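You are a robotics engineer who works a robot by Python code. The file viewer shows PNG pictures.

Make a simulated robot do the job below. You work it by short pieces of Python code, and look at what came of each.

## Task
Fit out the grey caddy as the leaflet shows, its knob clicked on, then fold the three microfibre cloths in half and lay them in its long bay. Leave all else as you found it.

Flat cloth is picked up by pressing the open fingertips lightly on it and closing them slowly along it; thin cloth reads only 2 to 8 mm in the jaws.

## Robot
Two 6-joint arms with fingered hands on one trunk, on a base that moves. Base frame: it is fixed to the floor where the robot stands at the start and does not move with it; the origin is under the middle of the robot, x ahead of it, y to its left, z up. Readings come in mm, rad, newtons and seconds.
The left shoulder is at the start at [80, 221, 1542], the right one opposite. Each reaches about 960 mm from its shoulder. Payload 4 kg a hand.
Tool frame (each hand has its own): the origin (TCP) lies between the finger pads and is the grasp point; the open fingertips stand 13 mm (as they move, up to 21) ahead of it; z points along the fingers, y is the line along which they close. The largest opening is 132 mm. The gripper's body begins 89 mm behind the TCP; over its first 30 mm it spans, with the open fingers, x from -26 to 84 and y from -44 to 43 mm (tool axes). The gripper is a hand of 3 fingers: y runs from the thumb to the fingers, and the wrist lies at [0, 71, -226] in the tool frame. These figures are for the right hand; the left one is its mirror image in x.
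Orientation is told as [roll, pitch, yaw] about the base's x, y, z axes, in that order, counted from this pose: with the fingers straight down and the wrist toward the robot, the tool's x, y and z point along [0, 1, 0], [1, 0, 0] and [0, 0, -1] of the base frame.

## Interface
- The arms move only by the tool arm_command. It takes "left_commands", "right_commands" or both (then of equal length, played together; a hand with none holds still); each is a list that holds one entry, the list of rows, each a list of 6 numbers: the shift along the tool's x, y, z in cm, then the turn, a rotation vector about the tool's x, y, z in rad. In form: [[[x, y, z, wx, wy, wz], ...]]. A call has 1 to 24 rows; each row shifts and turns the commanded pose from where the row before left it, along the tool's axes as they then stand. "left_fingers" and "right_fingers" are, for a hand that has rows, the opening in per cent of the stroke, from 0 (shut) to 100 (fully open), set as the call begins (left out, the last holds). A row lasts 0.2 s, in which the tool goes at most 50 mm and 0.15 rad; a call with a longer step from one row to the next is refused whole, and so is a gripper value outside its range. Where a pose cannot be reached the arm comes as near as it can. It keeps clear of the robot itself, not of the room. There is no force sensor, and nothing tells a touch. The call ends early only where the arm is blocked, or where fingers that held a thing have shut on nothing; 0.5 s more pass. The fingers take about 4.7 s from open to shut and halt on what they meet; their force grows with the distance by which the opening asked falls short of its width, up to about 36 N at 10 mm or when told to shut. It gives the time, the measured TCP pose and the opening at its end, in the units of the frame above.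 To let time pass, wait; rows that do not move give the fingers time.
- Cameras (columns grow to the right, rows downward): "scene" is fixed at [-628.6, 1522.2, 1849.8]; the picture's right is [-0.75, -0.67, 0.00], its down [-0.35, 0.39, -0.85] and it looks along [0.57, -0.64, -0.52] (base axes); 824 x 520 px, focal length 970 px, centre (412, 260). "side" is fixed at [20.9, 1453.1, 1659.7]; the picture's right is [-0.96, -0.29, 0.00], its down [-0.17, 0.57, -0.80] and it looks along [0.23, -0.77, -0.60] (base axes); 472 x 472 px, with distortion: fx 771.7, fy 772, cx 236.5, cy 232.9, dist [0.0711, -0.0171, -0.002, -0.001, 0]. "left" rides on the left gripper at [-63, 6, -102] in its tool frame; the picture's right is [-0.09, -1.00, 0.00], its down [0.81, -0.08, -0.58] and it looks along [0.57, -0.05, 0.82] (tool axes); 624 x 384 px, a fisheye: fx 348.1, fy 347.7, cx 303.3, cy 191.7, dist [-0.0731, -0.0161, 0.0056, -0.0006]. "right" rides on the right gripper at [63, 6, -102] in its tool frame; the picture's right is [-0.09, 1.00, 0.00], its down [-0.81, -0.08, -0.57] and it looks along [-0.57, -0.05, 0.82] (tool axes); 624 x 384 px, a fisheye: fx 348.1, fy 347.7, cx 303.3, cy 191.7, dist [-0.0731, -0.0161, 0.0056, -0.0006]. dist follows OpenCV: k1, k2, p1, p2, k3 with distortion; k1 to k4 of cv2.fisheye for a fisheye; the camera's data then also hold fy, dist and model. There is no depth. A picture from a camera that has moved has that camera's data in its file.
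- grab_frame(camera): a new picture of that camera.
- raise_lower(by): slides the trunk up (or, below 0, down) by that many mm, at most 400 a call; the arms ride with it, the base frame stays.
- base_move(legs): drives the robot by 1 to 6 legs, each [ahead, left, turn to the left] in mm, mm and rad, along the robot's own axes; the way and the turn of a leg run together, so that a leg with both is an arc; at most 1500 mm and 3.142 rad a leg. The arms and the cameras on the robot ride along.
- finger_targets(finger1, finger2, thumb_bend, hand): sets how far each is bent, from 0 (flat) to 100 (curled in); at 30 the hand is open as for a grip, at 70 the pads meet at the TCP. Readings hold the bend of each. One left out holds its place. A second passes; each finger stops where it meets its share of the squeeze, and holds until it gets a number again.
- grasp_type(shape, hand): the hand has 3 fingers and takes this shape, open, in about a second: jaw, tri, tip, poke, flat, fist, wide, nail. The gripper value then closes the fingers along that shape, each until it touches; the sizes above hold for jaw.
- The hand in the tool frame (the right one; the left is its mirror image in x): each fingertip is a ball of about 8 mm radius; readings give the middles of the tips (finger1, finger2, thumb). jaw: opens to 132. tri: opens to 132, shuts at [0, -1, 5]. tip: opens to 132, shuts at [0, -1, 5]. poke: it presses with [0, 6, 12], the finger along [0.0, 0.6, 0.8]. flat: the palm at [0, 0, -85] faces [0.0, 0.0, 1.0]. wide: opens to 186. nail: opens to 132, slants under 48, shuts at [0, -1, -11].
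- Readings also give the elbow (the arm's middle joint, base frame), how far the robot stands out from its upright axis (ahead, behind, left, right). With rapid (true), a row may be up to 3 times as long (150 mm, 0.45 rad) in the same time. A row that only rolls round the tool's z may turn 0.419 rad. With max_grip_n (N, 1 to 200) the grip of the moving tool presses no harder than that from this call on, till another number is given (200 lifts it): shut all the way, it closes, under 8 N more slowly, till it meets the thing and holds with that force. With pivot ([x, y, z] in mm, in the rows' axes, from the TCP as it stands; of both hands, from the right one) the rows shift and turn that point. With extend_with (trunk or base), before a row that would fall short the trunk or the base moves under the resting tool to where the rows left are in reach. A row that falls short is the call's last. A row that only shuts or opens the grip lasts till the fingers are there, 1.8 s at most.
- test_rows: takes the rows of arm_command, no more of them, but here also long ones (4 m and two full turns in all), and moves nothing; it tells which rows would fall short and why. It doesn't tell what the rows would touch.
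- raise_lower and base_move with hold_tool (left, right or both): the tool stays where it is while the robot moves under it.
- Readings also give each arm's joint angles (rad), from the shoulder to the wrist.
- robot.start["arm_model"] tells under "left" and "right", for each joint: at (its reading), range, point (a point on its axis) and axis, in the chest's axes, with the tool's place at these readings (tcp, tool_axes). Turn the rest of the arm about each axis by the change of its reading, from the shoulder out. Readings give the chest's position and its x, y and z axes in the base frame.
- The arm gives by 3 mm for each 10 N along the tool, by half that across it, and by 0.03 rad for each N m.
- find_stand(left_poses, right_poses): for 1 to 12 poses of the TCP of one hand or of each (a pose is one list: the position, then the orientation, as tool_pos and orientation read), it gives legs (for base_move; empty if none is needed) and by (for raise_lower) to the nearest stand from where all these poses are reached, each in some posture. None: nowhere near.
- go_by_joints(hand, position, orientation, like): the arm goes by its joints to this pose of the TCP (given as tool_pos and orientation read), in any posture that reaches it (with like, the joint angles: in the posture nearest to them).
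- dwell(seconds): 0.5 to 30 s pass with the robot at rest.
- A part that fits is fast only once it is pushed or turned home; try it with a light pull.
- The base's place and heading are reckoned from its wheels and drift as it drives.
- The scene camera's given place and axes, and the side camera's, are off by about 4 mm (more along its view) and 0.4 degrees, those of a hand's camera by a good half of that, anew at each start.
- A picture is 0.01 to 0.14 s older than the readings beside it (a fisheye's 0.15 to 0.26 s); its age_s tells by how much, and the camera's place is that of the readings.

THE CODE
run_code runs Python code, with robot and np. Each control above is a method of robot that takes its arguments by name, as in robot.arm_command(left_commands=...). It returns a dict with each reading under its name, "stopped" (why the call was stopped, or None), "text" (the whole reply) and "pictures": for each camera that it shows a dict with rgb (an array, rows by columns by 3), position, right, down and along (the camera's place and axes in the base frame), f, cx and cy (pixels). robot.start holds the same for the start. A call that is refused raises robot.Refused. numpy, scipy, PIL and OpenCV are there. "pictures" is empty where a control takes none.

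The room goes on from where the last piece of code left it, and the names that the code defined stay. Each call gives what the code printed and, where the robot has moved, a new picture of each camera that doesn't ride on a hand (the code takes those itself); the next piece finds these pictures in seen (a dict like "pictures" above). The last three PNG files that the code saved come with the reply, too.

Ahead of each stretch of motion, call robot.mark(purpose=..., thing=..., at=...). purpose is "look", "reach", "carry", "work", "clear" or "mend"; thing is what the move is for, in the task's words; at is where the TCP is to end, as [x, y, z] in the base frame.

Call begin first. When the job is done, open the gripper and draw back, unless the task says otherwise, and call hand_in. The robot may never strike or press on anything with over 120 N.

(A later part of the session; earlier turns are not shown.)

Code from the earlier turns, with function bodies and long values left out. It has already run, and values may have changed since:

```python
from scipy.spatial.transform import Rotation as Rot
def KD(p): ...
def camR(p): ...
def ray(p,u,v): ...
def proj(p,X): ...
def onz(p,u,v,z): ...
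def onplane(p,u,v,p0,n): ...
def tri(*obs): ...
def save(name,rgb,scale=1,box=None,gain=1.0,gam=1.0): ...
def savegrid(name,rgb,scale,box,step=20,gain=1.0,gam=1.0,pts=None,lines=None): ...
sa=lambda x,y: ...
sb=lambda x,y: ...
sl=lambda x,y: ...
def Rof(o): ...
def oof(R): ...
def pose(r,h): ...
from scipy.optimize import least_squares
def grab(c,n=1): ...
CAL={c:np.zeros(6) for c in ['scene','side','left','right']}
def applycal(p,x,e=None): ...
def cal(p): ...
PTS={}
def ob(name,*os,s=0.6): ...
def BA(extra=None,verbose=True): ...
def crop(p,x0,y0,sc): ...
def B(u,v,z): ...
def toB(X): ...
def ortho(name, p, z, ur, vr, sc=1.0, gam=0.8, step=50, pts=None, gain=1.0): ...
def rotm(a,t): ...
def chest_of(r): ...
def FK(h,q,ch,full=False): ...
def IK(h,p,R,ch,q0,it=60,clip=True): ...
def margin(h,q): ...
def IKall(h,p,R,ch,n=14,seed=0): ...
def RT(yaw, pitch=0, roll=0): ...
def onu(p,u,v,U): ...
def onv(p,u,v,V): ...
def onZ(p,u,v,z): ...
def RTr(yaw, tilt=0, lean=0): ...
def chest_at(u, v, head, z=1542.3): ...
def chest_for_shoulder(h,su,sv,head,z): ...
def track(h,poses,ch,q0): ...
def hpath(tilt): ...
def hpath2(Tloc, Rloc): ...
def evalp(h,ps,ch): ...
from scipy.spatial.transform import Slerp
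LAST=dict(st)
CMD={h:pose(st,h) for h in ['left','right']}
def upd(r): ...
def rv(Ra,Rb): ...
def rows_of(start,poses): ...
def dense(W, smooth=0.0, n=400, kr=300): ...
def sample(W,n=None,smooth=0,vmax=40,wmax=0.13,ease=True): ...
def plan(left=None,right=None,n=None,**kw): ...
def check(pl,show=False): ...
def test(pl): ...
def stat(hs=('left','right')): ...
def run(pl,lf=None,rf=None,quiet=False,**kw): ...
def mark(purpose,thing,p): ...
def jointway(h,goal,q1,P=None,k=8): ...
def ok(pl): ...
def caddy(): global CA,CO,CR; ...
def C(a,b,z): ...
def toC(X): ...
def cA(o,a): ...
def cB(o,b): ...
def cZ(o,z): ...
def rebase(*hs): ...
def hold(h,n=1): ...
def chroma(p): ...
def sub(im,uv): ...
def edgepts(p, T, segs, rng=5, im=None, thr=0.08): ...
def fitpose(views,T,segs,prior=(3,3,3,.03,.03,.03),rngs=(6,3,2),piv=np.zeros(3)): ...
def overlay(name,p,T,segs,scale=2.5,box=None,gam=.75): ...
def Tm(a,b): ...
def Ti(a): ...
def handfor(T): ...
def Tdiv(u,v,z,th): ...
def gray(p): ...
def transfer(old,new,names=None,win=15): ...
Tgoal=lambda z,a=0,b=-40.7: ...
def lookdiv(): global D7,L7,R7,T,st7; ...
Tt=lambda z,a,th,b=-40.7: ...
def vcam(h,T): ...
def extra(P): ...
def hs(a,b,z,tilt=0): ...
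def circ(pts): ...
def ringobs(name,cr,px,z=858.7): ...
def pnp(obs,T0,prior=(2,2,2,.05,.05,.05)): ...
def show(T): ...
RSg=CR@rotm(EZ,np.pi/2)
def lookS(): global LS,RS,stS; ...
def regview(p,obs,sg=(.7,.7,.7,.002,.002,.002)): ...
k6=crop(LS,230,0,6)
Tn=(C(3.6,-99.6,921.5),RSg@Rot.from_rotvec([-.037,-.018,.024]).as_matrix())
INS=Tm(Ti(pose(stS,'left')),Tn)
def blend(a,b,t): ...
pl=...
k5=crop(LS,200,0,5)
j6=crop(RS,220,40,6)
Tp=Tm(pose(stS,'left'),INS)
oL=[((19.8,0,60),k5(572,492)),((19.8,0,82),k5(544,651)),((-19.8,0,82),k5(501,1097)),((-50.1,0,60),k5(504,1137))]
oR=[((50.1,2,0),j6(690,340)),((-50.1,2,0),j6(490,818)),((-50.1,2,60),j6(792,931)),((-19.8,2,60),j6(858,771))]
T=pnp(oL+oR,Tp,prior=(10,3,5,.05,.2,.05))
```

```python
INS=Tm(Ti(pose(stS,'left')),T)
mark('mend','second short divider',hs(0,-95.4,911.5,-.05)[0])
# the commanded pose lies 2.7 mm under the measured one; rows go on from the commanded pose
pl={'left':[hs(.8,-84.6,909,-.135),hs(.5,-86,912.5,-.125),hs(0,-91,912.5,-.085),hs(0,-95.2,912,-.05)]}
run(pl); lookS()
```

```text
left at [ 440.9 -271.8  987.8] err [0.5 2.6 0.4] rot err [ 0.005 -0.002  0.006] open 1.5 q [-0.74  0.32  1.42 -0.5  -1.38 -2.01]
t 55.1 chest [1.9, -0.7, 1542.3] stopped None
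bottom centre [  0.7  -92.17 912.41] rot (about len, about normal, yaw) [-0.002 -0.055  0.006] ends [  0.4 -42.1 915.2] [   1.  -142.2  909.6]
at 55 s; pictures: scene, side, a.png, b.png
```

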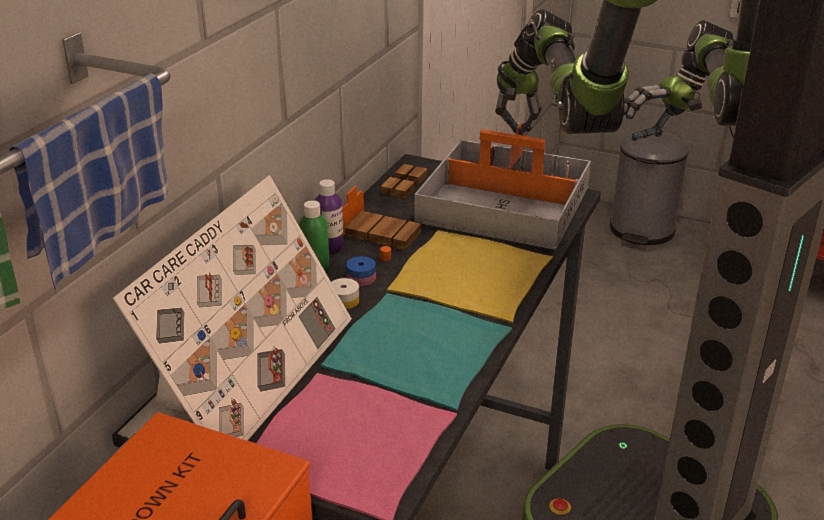

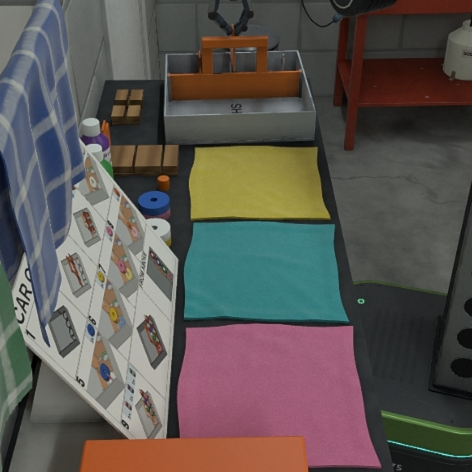

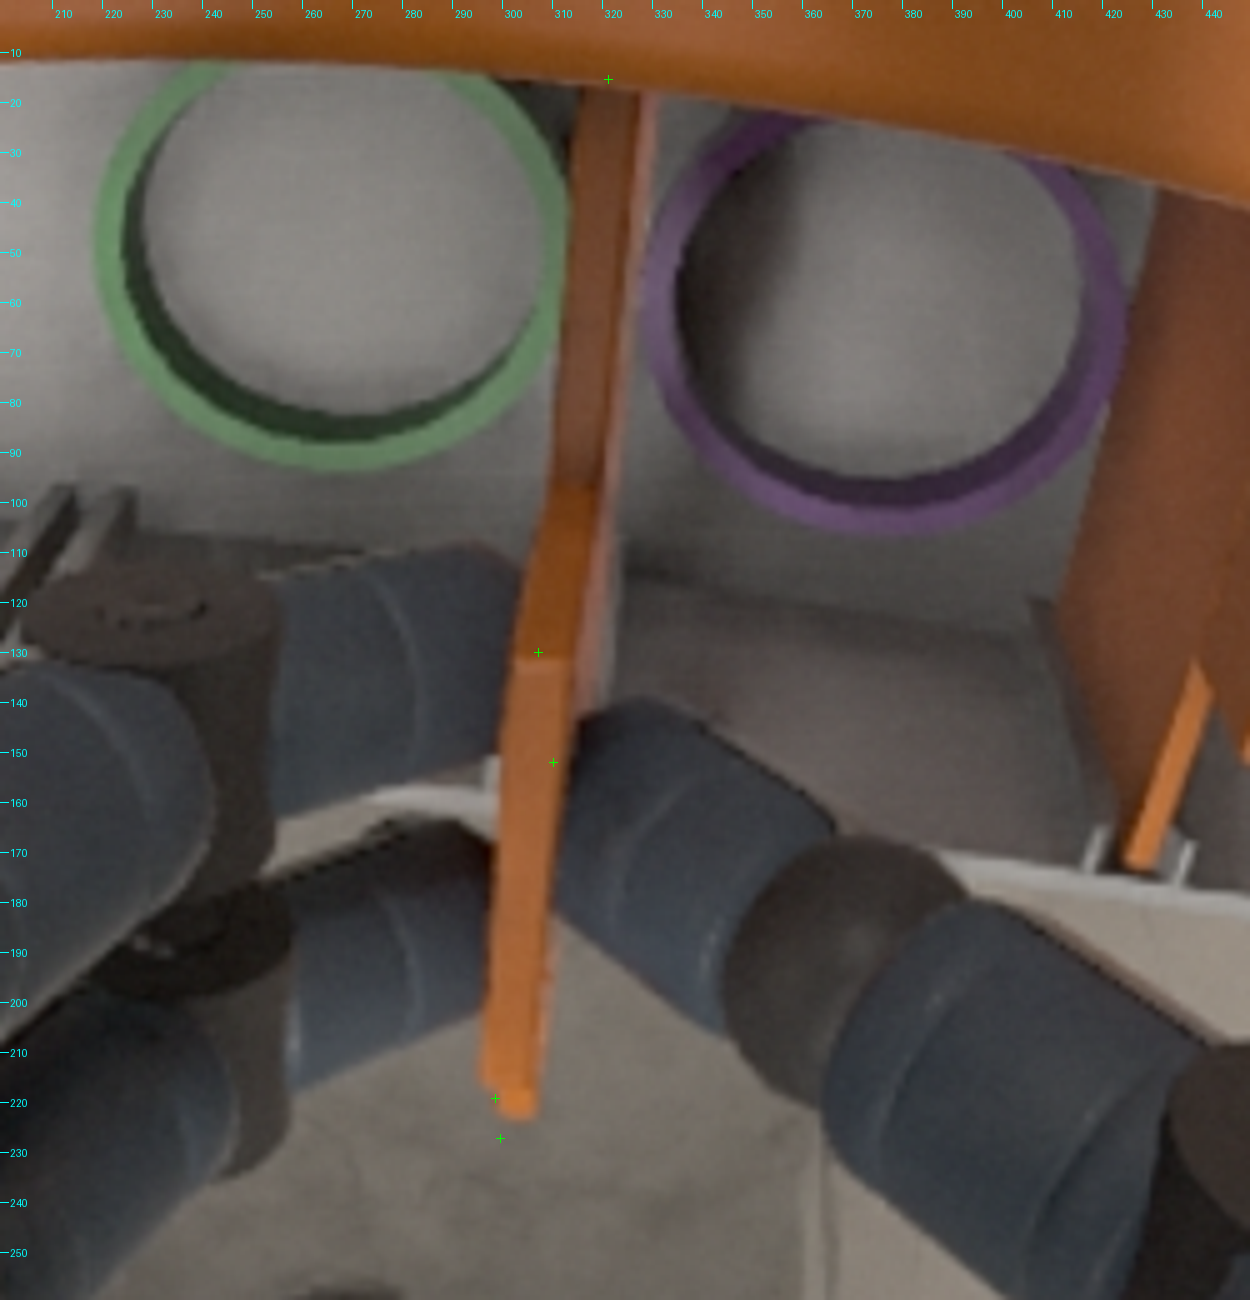

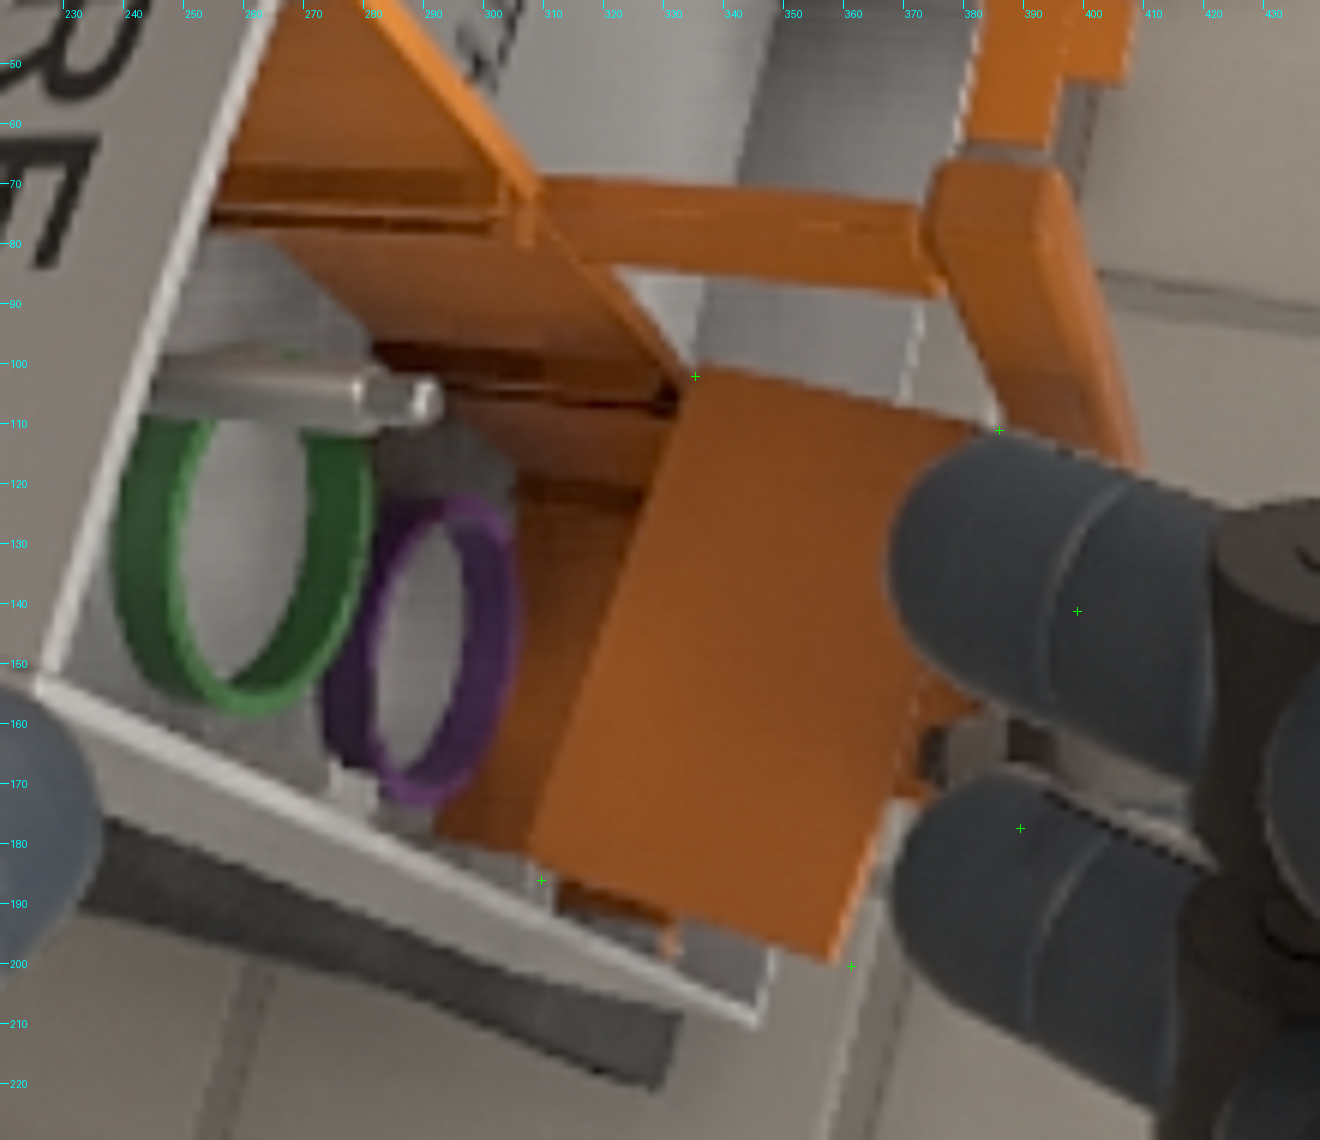

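```python
k5=crop(LS,200,0,5); j6=crop(RS,220,40,6)
regview(LS,[(('ring','gring'),k5(93,240)),(('ring','gring'),k5(335,471)),(('ring','pring'),k5(1128,320)),(('ring','pring'),k5(880,535)),(('ring','pring'),k5(641,290)),(('b',-146.2,910),k5(1020,860)),(('b',-149.8,910),k5(1020,888)),(('b',-146.2,910),k5(440,786))])
regview(RS,[(PTS['cFL'],j6(754,1019)),(PTS['cFR'],j6(42,686)),(PTS['sptop'],j6(421,401))])
Tp=Tm(pose(stS,'left'),INS)
oL=[((19.8,0,60),k5(574,486)),((19.8,0,82),k5(544,657)),((-19.8,0,82),k5(510,1086)),((-50.1,0,60),k5(516,1120))]
oR=[((50.1,2,0),j6(690,362)),((-50.1,2,0),j6(526,858)),((-50.1,2,60),j6(831,962)),((-19.8,2,60),j6(889,798))]
T=pnp(oL+oR,Tp,prior=(10,3,5,.05,.2,.05)); show(T)
print('slot rib tops',cZ(k5(491,765),910),cZ(k5(1098,840),910),cZ(k5(1188,855),910),'first divider end',cZ(k5(1137,867),909))
```

```text
e [-0.317 -0.728 -0.025  0.001 -0.001  0.   ] res [ 0.2  0.4 -0.4 -0.7 -1.   1.1 -1.2 -0.4]
e [ 0.436 -0.168  0.246  0.     0.001 -0.   ] res [ 0.2 -0.2  0.8 -0.3 -0.6  0.3]
res px [-0.1 -0.8  0.1  0.3 -0.2  0.8  0.2  0.1  0.3 -0.1 -0.4  1.  -0.2 -0.5 -0.9 -1.1]
bottom centre [  0.98 -89.56 911.1 ] rot (about len, about normal, yaw) [-0.004 -0.086  0.018] ends [  0.1 -39.7 915.4] [   1.9 -139.5  906.8]
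slot rib tops [  -7.1 -142.3  910. ] [  69.2 -141.1  910. ] [  81.9 -141.2  910. ] first divider end [  76.  -144.9  909. ]
at 55 s; pictures: none, as the robot has not moved
```

```python
INS=Tm(Ti(pose(stS,'left')),T)
pl={'left':[hs(.4,-89.3,913.5,-.086),hs(-.4,-89.8,916,-.08),hs(-.4,-93,915,-.05),hs(-.4,-95.3,913.5,-.025)]}
run(pl); lookS()
```

```text
left at [ 439.7 -271.6  990.5] err [-0.1  1.2  0. ] rot err [-0.002 -0.001  0.001] open 1.0 q [-0.73  0.28  1.48 -0.47 -1.33 -2.01]
t 56.4 chest [2.2, -1.1, 1542.3] stopped None
bottom centre [ -0.39 -94.18 913.52] rot (about len, about normal, yaw) [-0.001 -0.023  0.001] ends [ -0.4 -44.1 914.7] [  -0.4 -144.3  912.3]
at 56 s; pictures: scene, side, a.png, b.png
```

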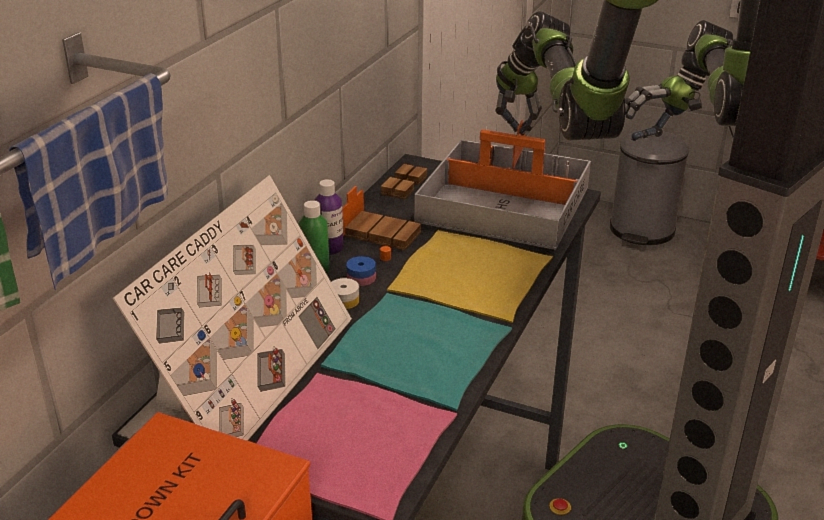

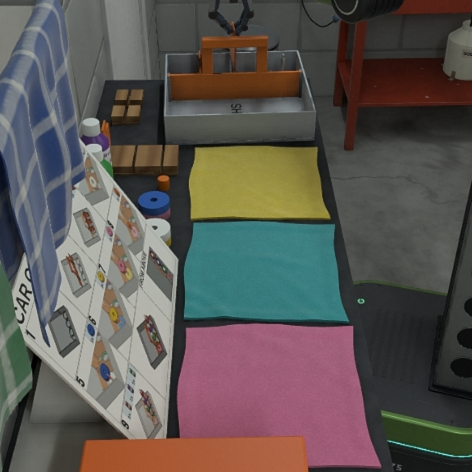

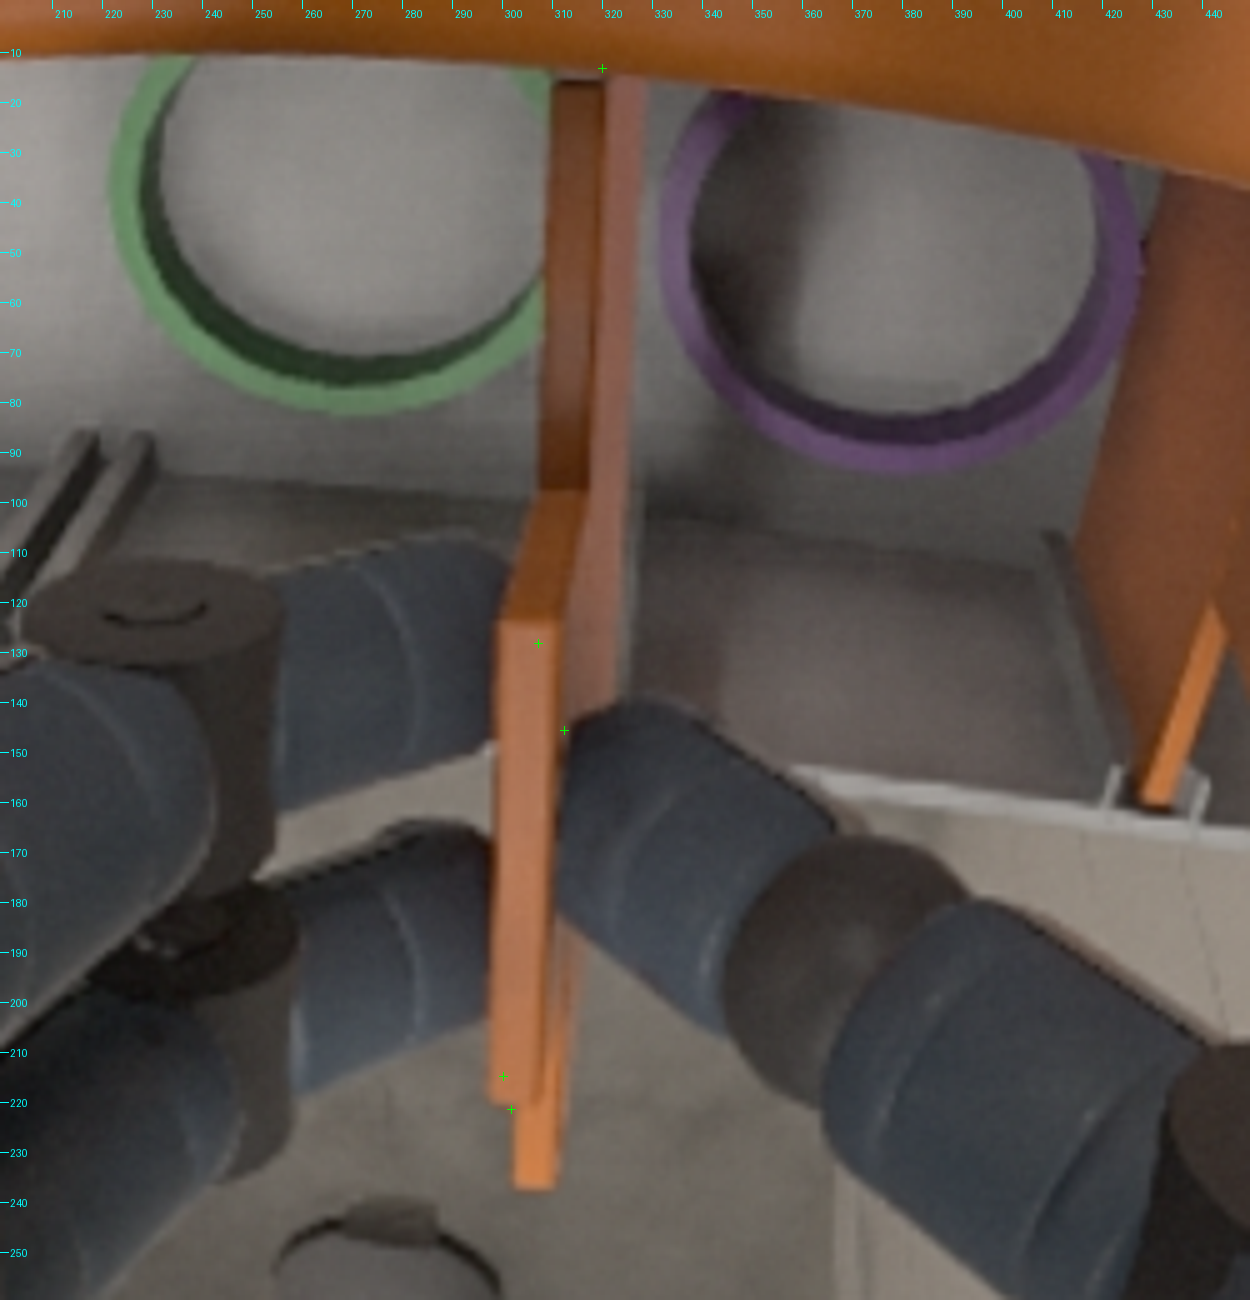

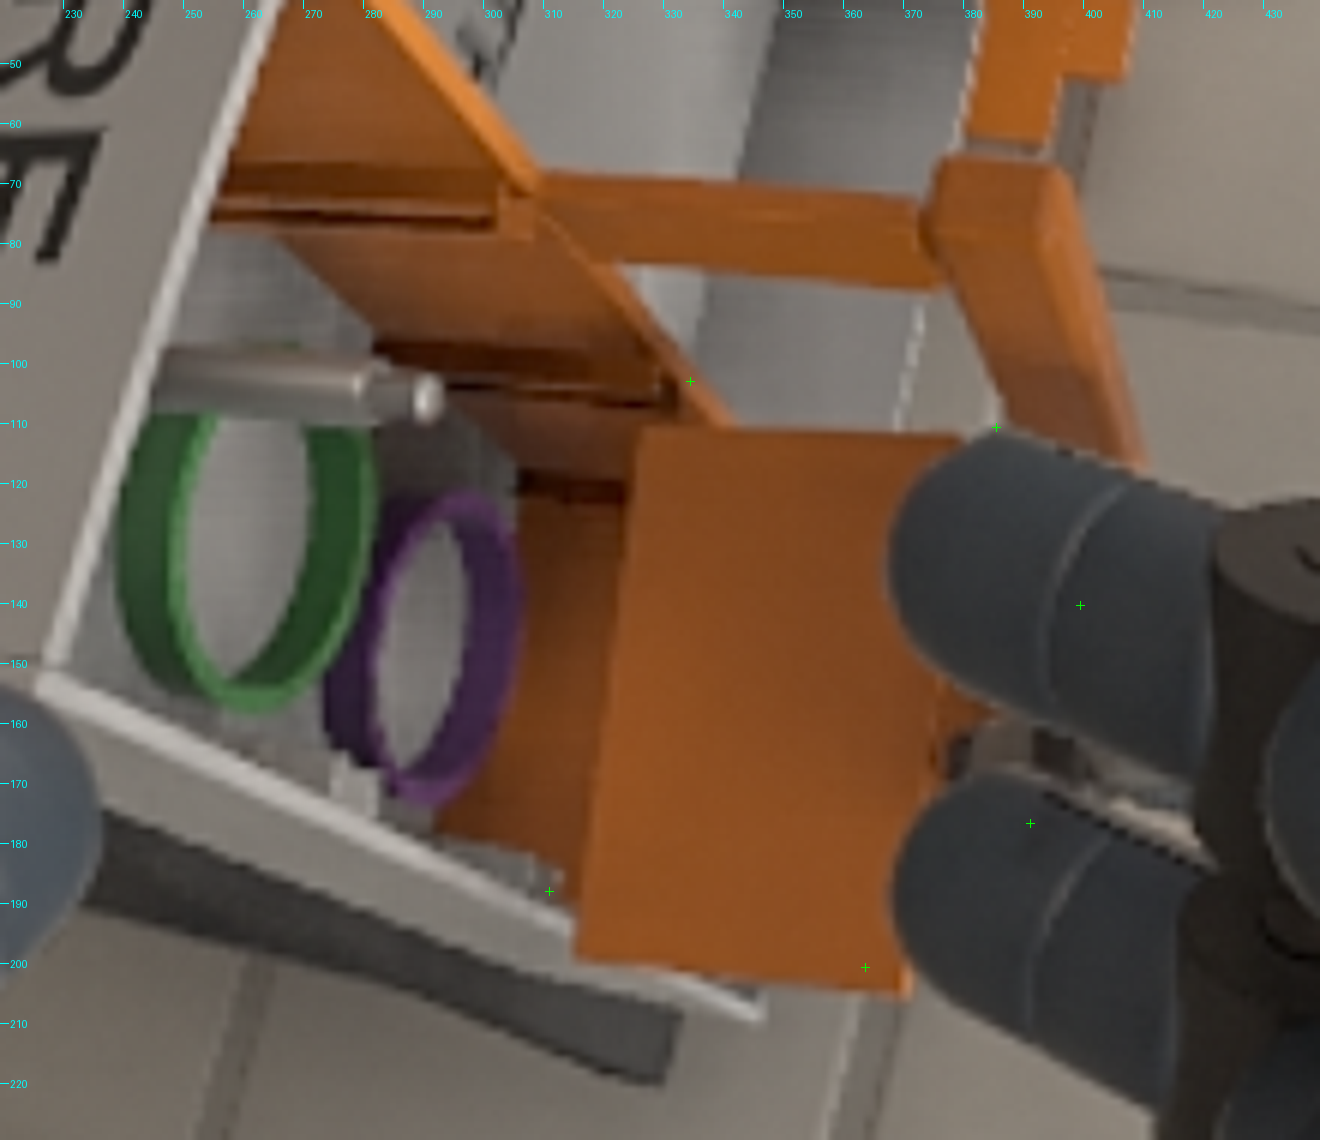

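```python
k5=crop(LS,200,0,5); j6=crop(RS,220,40,6)
regview(LS,[(('ring','gring'),k5(108,185)),(('ring','gring'),k5(355,415)),(('ring','pring'),k5(1141,255)),(('ring','pring'),k5(897,473)),(('ring','pring'),k5(659,230)),(('b',-146.2,910),k5(1000,789)),(('b',-149.8,910),k5(1000,814))])
regview(RS,[(PTS['cFL'],j6(757,1016)),(PTS['cFR'],j6(45,684)),(PTS['sptop'],j6(424,398))])
Tp=Tm(pose(stS,'left'),INS)
oL=[((50.1,0,60),k5(577,82)),((19.8,0,60),k5(564,491)),((19.8,0,82),k5(528,621)),((-19.8,0,82),k5(514,1103)),((-50.1,0,60),k5(533,1189))]
oR=[((50.1,2,0),j6(639,428)),((-50.1,2,0),j6(571,958)),((-50.1,2,60),j6(900,997))]
T=pnp(oL+oR,Tp,prior=(10,5,5,.1,.2,.1)); show(T); print(LAST['left_fingertips'])
```

```text
e [-0.354 -0.236 -0.988  0.002 -0.     0.001] res [ 0.4  1.6 -1.2  1.2 -1.7  1.5  0.3]
e [ 0.33  -0.242  0.285  0.     0.     0.   ] res [-0.1  0.1  0.9 -0.6 -0.7  0.4]
res px [ 0.1  1.6 -0.3 -0.2  0.2 -0.5 -0.1  0.1  0.1 -0.4  0.  -0.4  0.7 -0.   0.2 -1.4]
bottom centre [   1.06 -104.6   914.29] rot (about len, about normal, yaw) [-0.02   0.116  0.048] ends [ -1.3 -54.9 908.5] [   3.4 -154.3  920.1]
[[-11.4, 6.8, 4.5], [11.5, 4.1, 4.7], [-0.1, -9.1, 3.4]]
at 56 s; pictures: none, as the robot has not moved
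```

```python
INS=Tm(Ti(pose(stS,'left')),T); rebase('left')
g=hs(-.3,-95.1,913.5,0)
m=blend(CMD['left'],g,.5); m=(m[0]+[0,0,2.5],m[1])
run({'left':[m,(g[0]+[0,0,1.5],g[1]),g]}); lookS(); print(LAST['left_fingertips'])
```

```text
left at [ 440.2 -271.2  990.4] err [ 0.2 -0.4  0.2] rot err [-0.001  0.     0.004] open 1.0 q [-0.74  0.35  1.39 -0.48 -1.4  -2.09]
t 57.4 chest [2.2, -1.4, 1542.3] stopped None
bottom centre [ -0.15 -95.58 913.68] rot (about len, about normal, yaw) [0.    0.001 0.004] ends [ -0.3 -45.5 913.6] [   0.  -145.7  913.7]
[[-11.4, 6.8, 4.5], [11.5, 4.1, 4.7], [-0.1, -9.1, 3.4]]
at 57 s; pictures: scene, side, a.png, b.png
```

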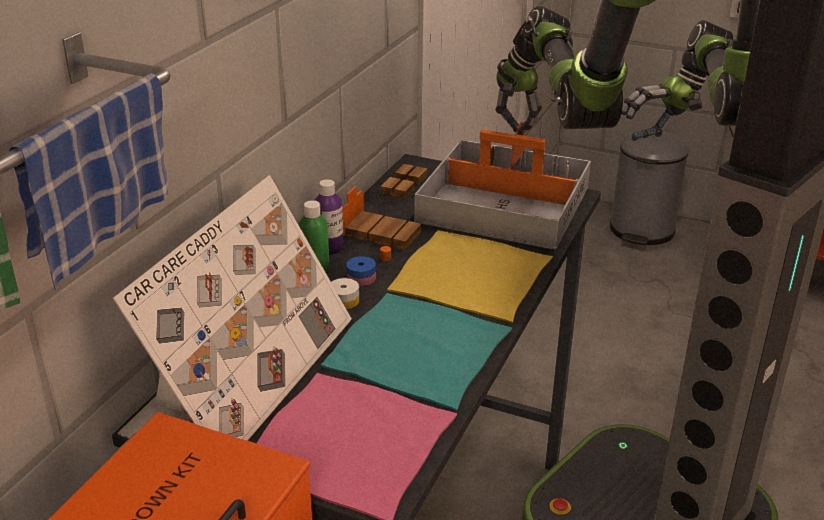

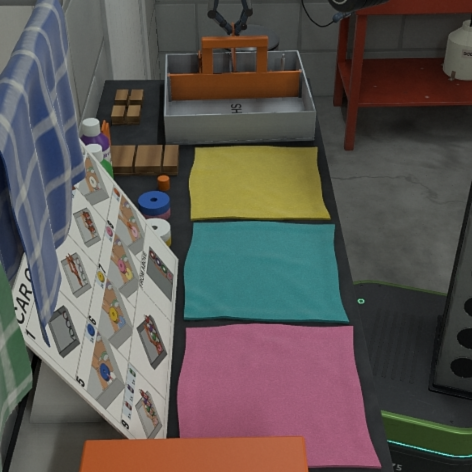

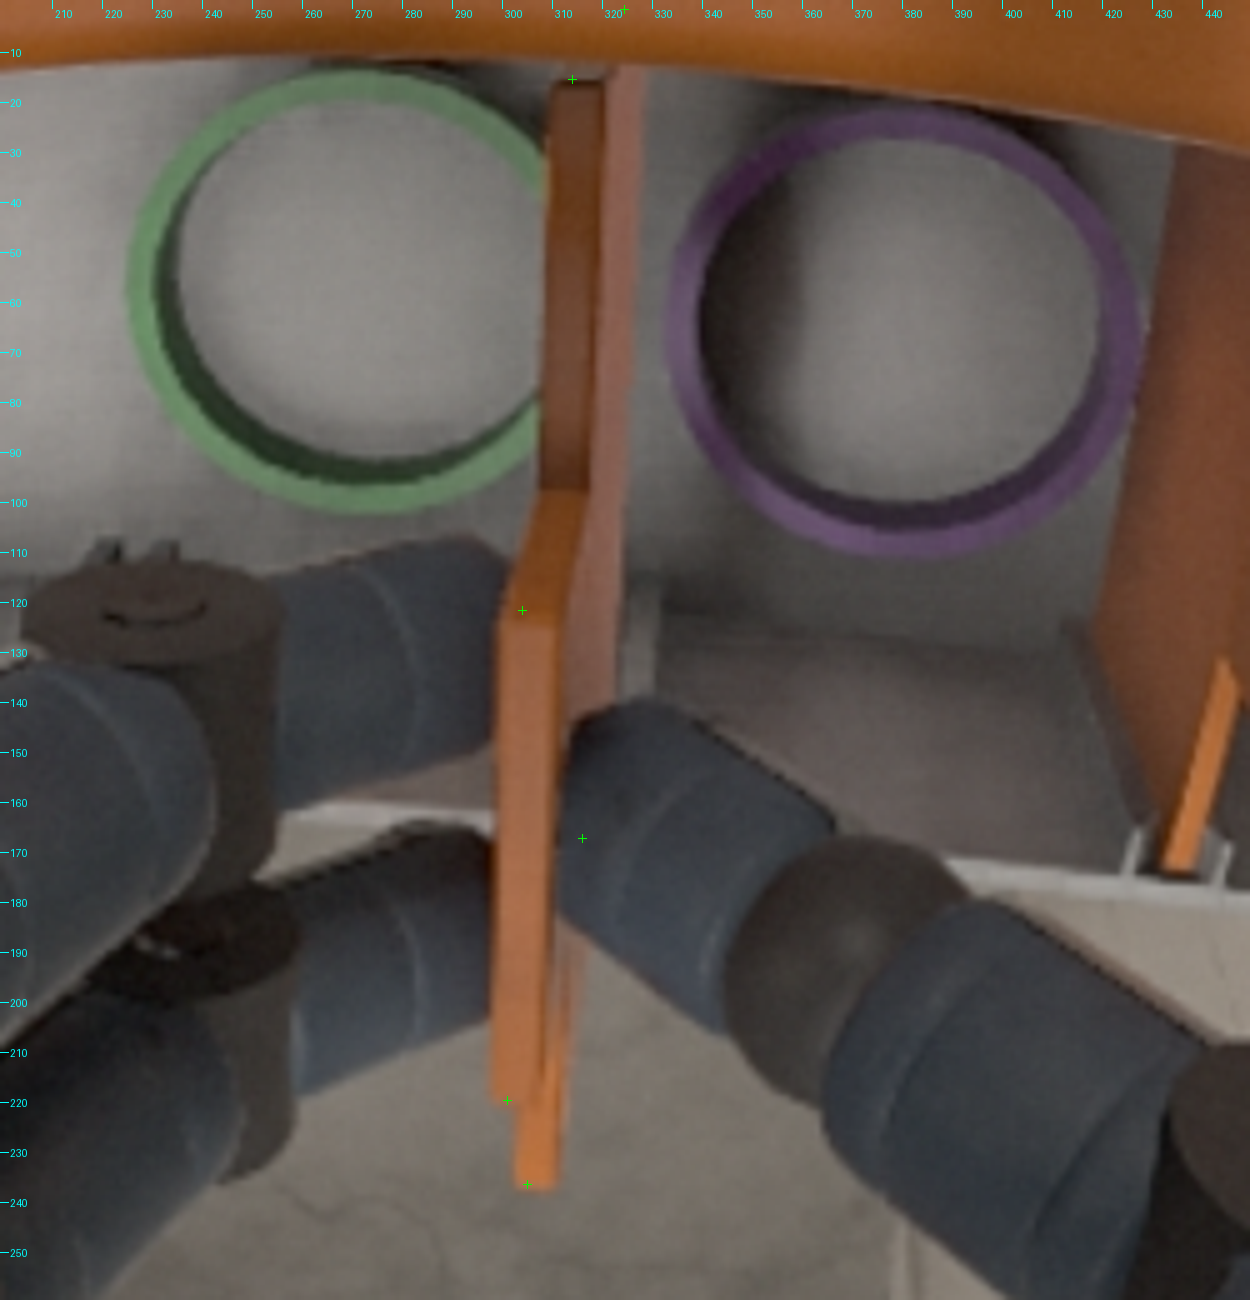

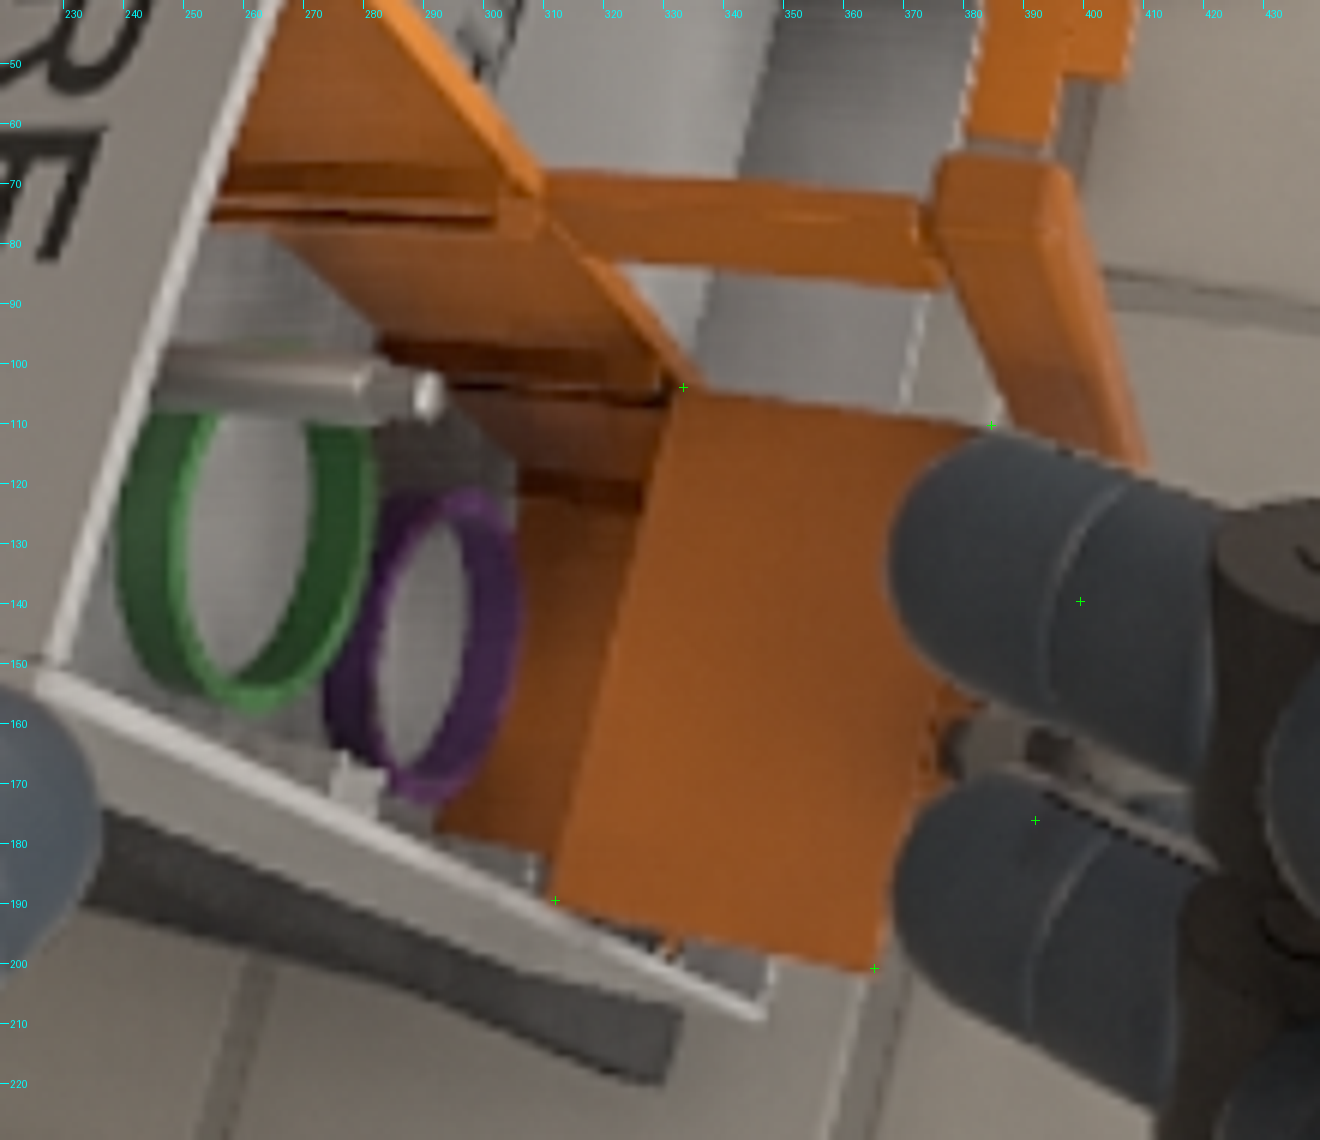

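```python
savegrid('a.png',RS['rgb'],16,(285,165,365,215),gam=.8,step=5)
savegrid('b.png',RS['rgb'],16,(305,75,375,125),gam=.8,step=5)
```

```text
at 57 s; pictures: a.png, b.png
```

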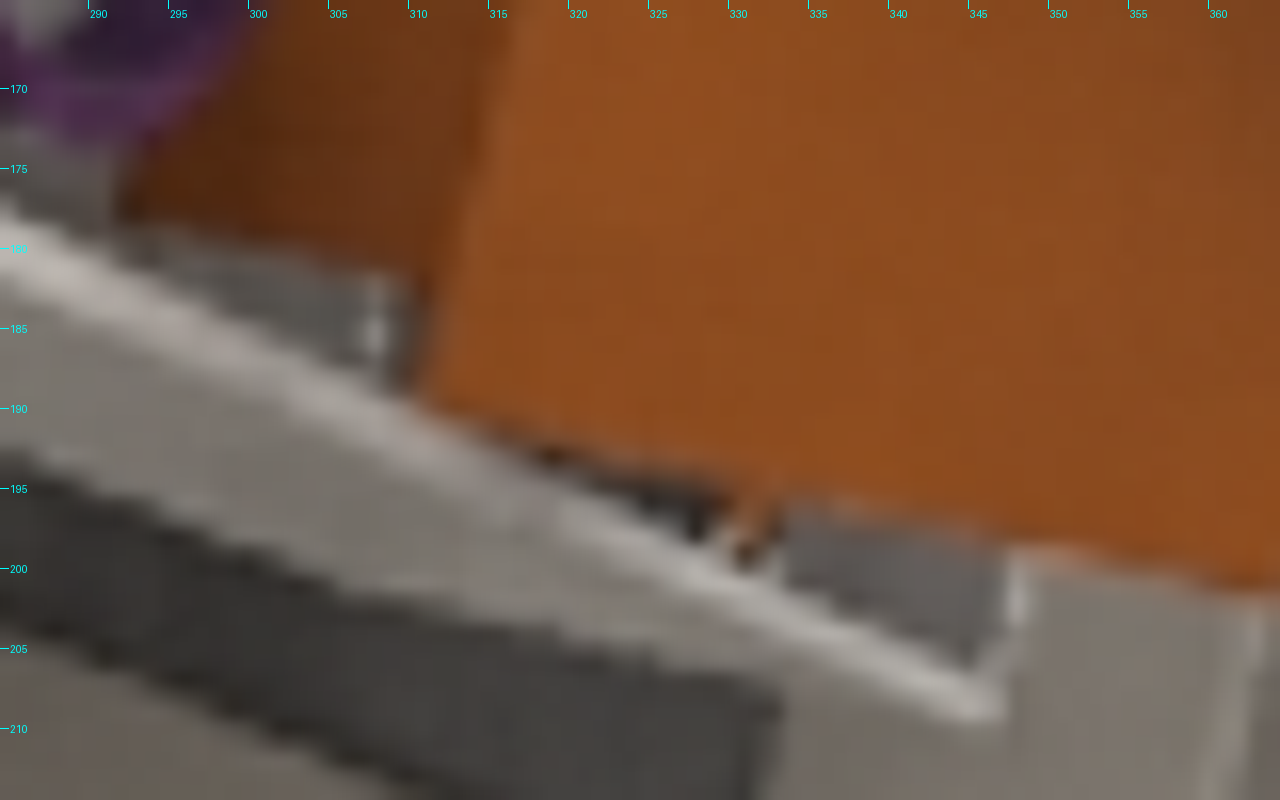

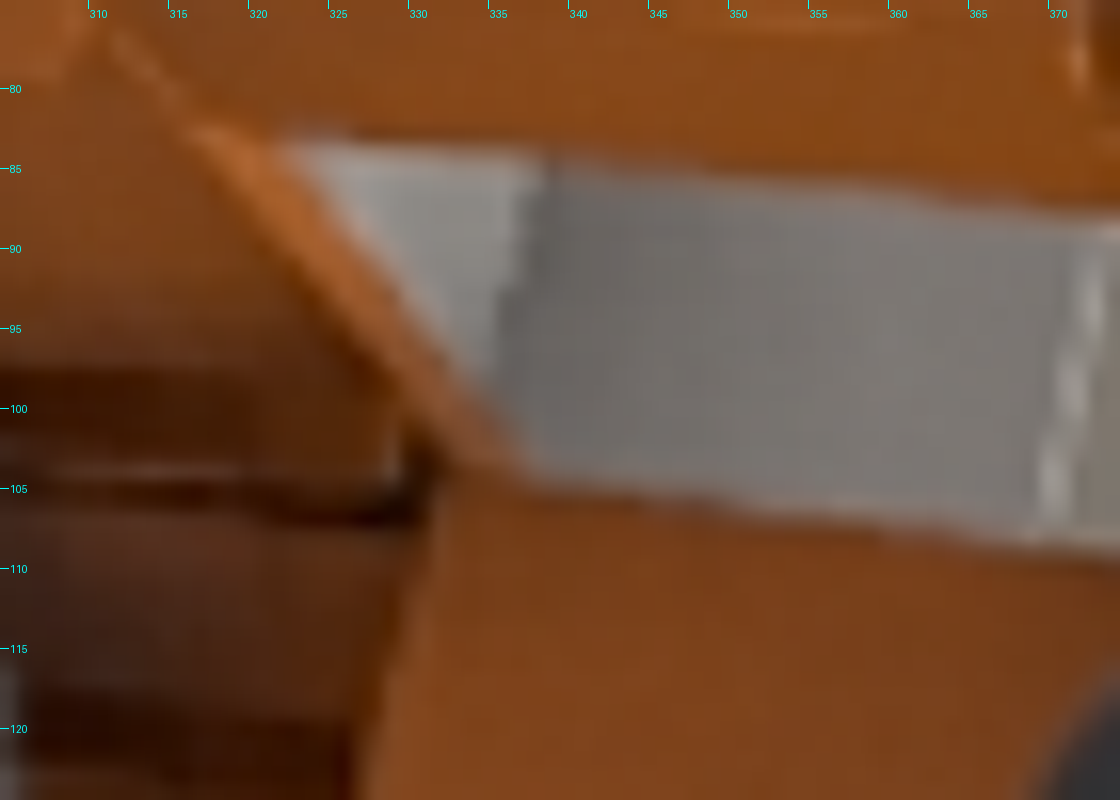

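```python
za=crop(RS,285,165,16); zb=crop(RS,305,75,16)
regview(RS,[(PTS['cFL'],za(985,707)),(PTS['cFR'],crop(RS,220,40,6)(46,684)),(PTS['sptop'],crop(RS,220,40,6)(425,398))])
print('rim inner',[cZ(za(*q),910) for q in [(150,275),(330,365),(600,505),(880,640)]])
print('corner -b',cA(za(422,403),-2.1),'edge',cA(za(1000,545),-2.1))
print('corner +b',cA(zb(445,470),-2.1),cA(zb(900,525),-2.1))
for z in (908.5,909.5,910.5): print(z,'long edge',[cZ(zb(*q),z) for q in [(230,190),(300,285),(385,390)]],[cZ(zb(*q),z) for q in [(330,205),(470,385)]])
```

```text
e [ 0.362 -0.304  0.318 -0.    -0.     0.   ] res [-0.5  0.3  1.  -0.6 -0.6  0.3]
rim inner [array([ -39.8, -145.5,  910. ]), array([ -10.4, -145.6,  910. ]), array([  43.7, -146.2,  910. ]), array([ 117.8, -146.1,  910. ])]
corner -b [  -2.1 -146.   913.5] edge [  -2.1 -147.1  955.1]
corner +b [ -2.1 -45.8 913.2] [ -2.1 -45.9 947. ]
908.5 long edge [array([-37.2, -41. , 908.5]), array([-23. , -41.4, 908.5]), array([ -5. , -41.3, 908.5])] [array([-21.6, -34.5, 908.5]), array([  9.6, -34.2, 908.5])]
909.5 long edge [array([-39.2, -41.9, 909.5]), array([-25.2, -42.3, 909.5]), array([ -7.2, -42.2, 909.5])] [array([-23.8, -35.5, 909.5]), array([  7.3, -35.2, 909.5])]
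910.5 long edge [array([-41.2, -42.8, 910.5]), array([-27.3, -43.2, 910.5]), array([ -9.5, -43.1, 910.5])] [array([-25.9, -36.4, 910.5]), array([  4.9, -36.1, 910.5])]
at 57 s; pictures: none, as the robot has not moved
```

```python
rebase('left'); H=CMD['left']; bb=CR[:,1]
mark('carry','second short divider',hs(0,-94.5,849)[0])
run({'left':[(H[0]+bb*1.0,H[1]),(H[0]+bb*1.0-[0,0,1.5],H[1]),(H[0]+bb*1.0-[0,0,4],H[1]),(H[0]+bb*.9-[0,0,8],H[1])]}); lookS()
```

```text
left at [ 440.4 -270.5  981.6] err [ 0.2 -0.1 -0.8] rot err [-0.    -0.001 -0.   ] open 1.0 q [-0.74  0.35  1.37 -0.48 -1.38 -2.08]
t 58.6 chest [2.4, -1.5, 1542.3] stopped None
bottom centre [  0.11 -94.8  904.88] rot (about len, about normal, yaw) [-0.001  0.001  0.004] ends [ -0.1 -44.7 904.8] [   0.3 -144.9  904.9]
at 59 s; pictures: scene, side, a.png, b.png
```

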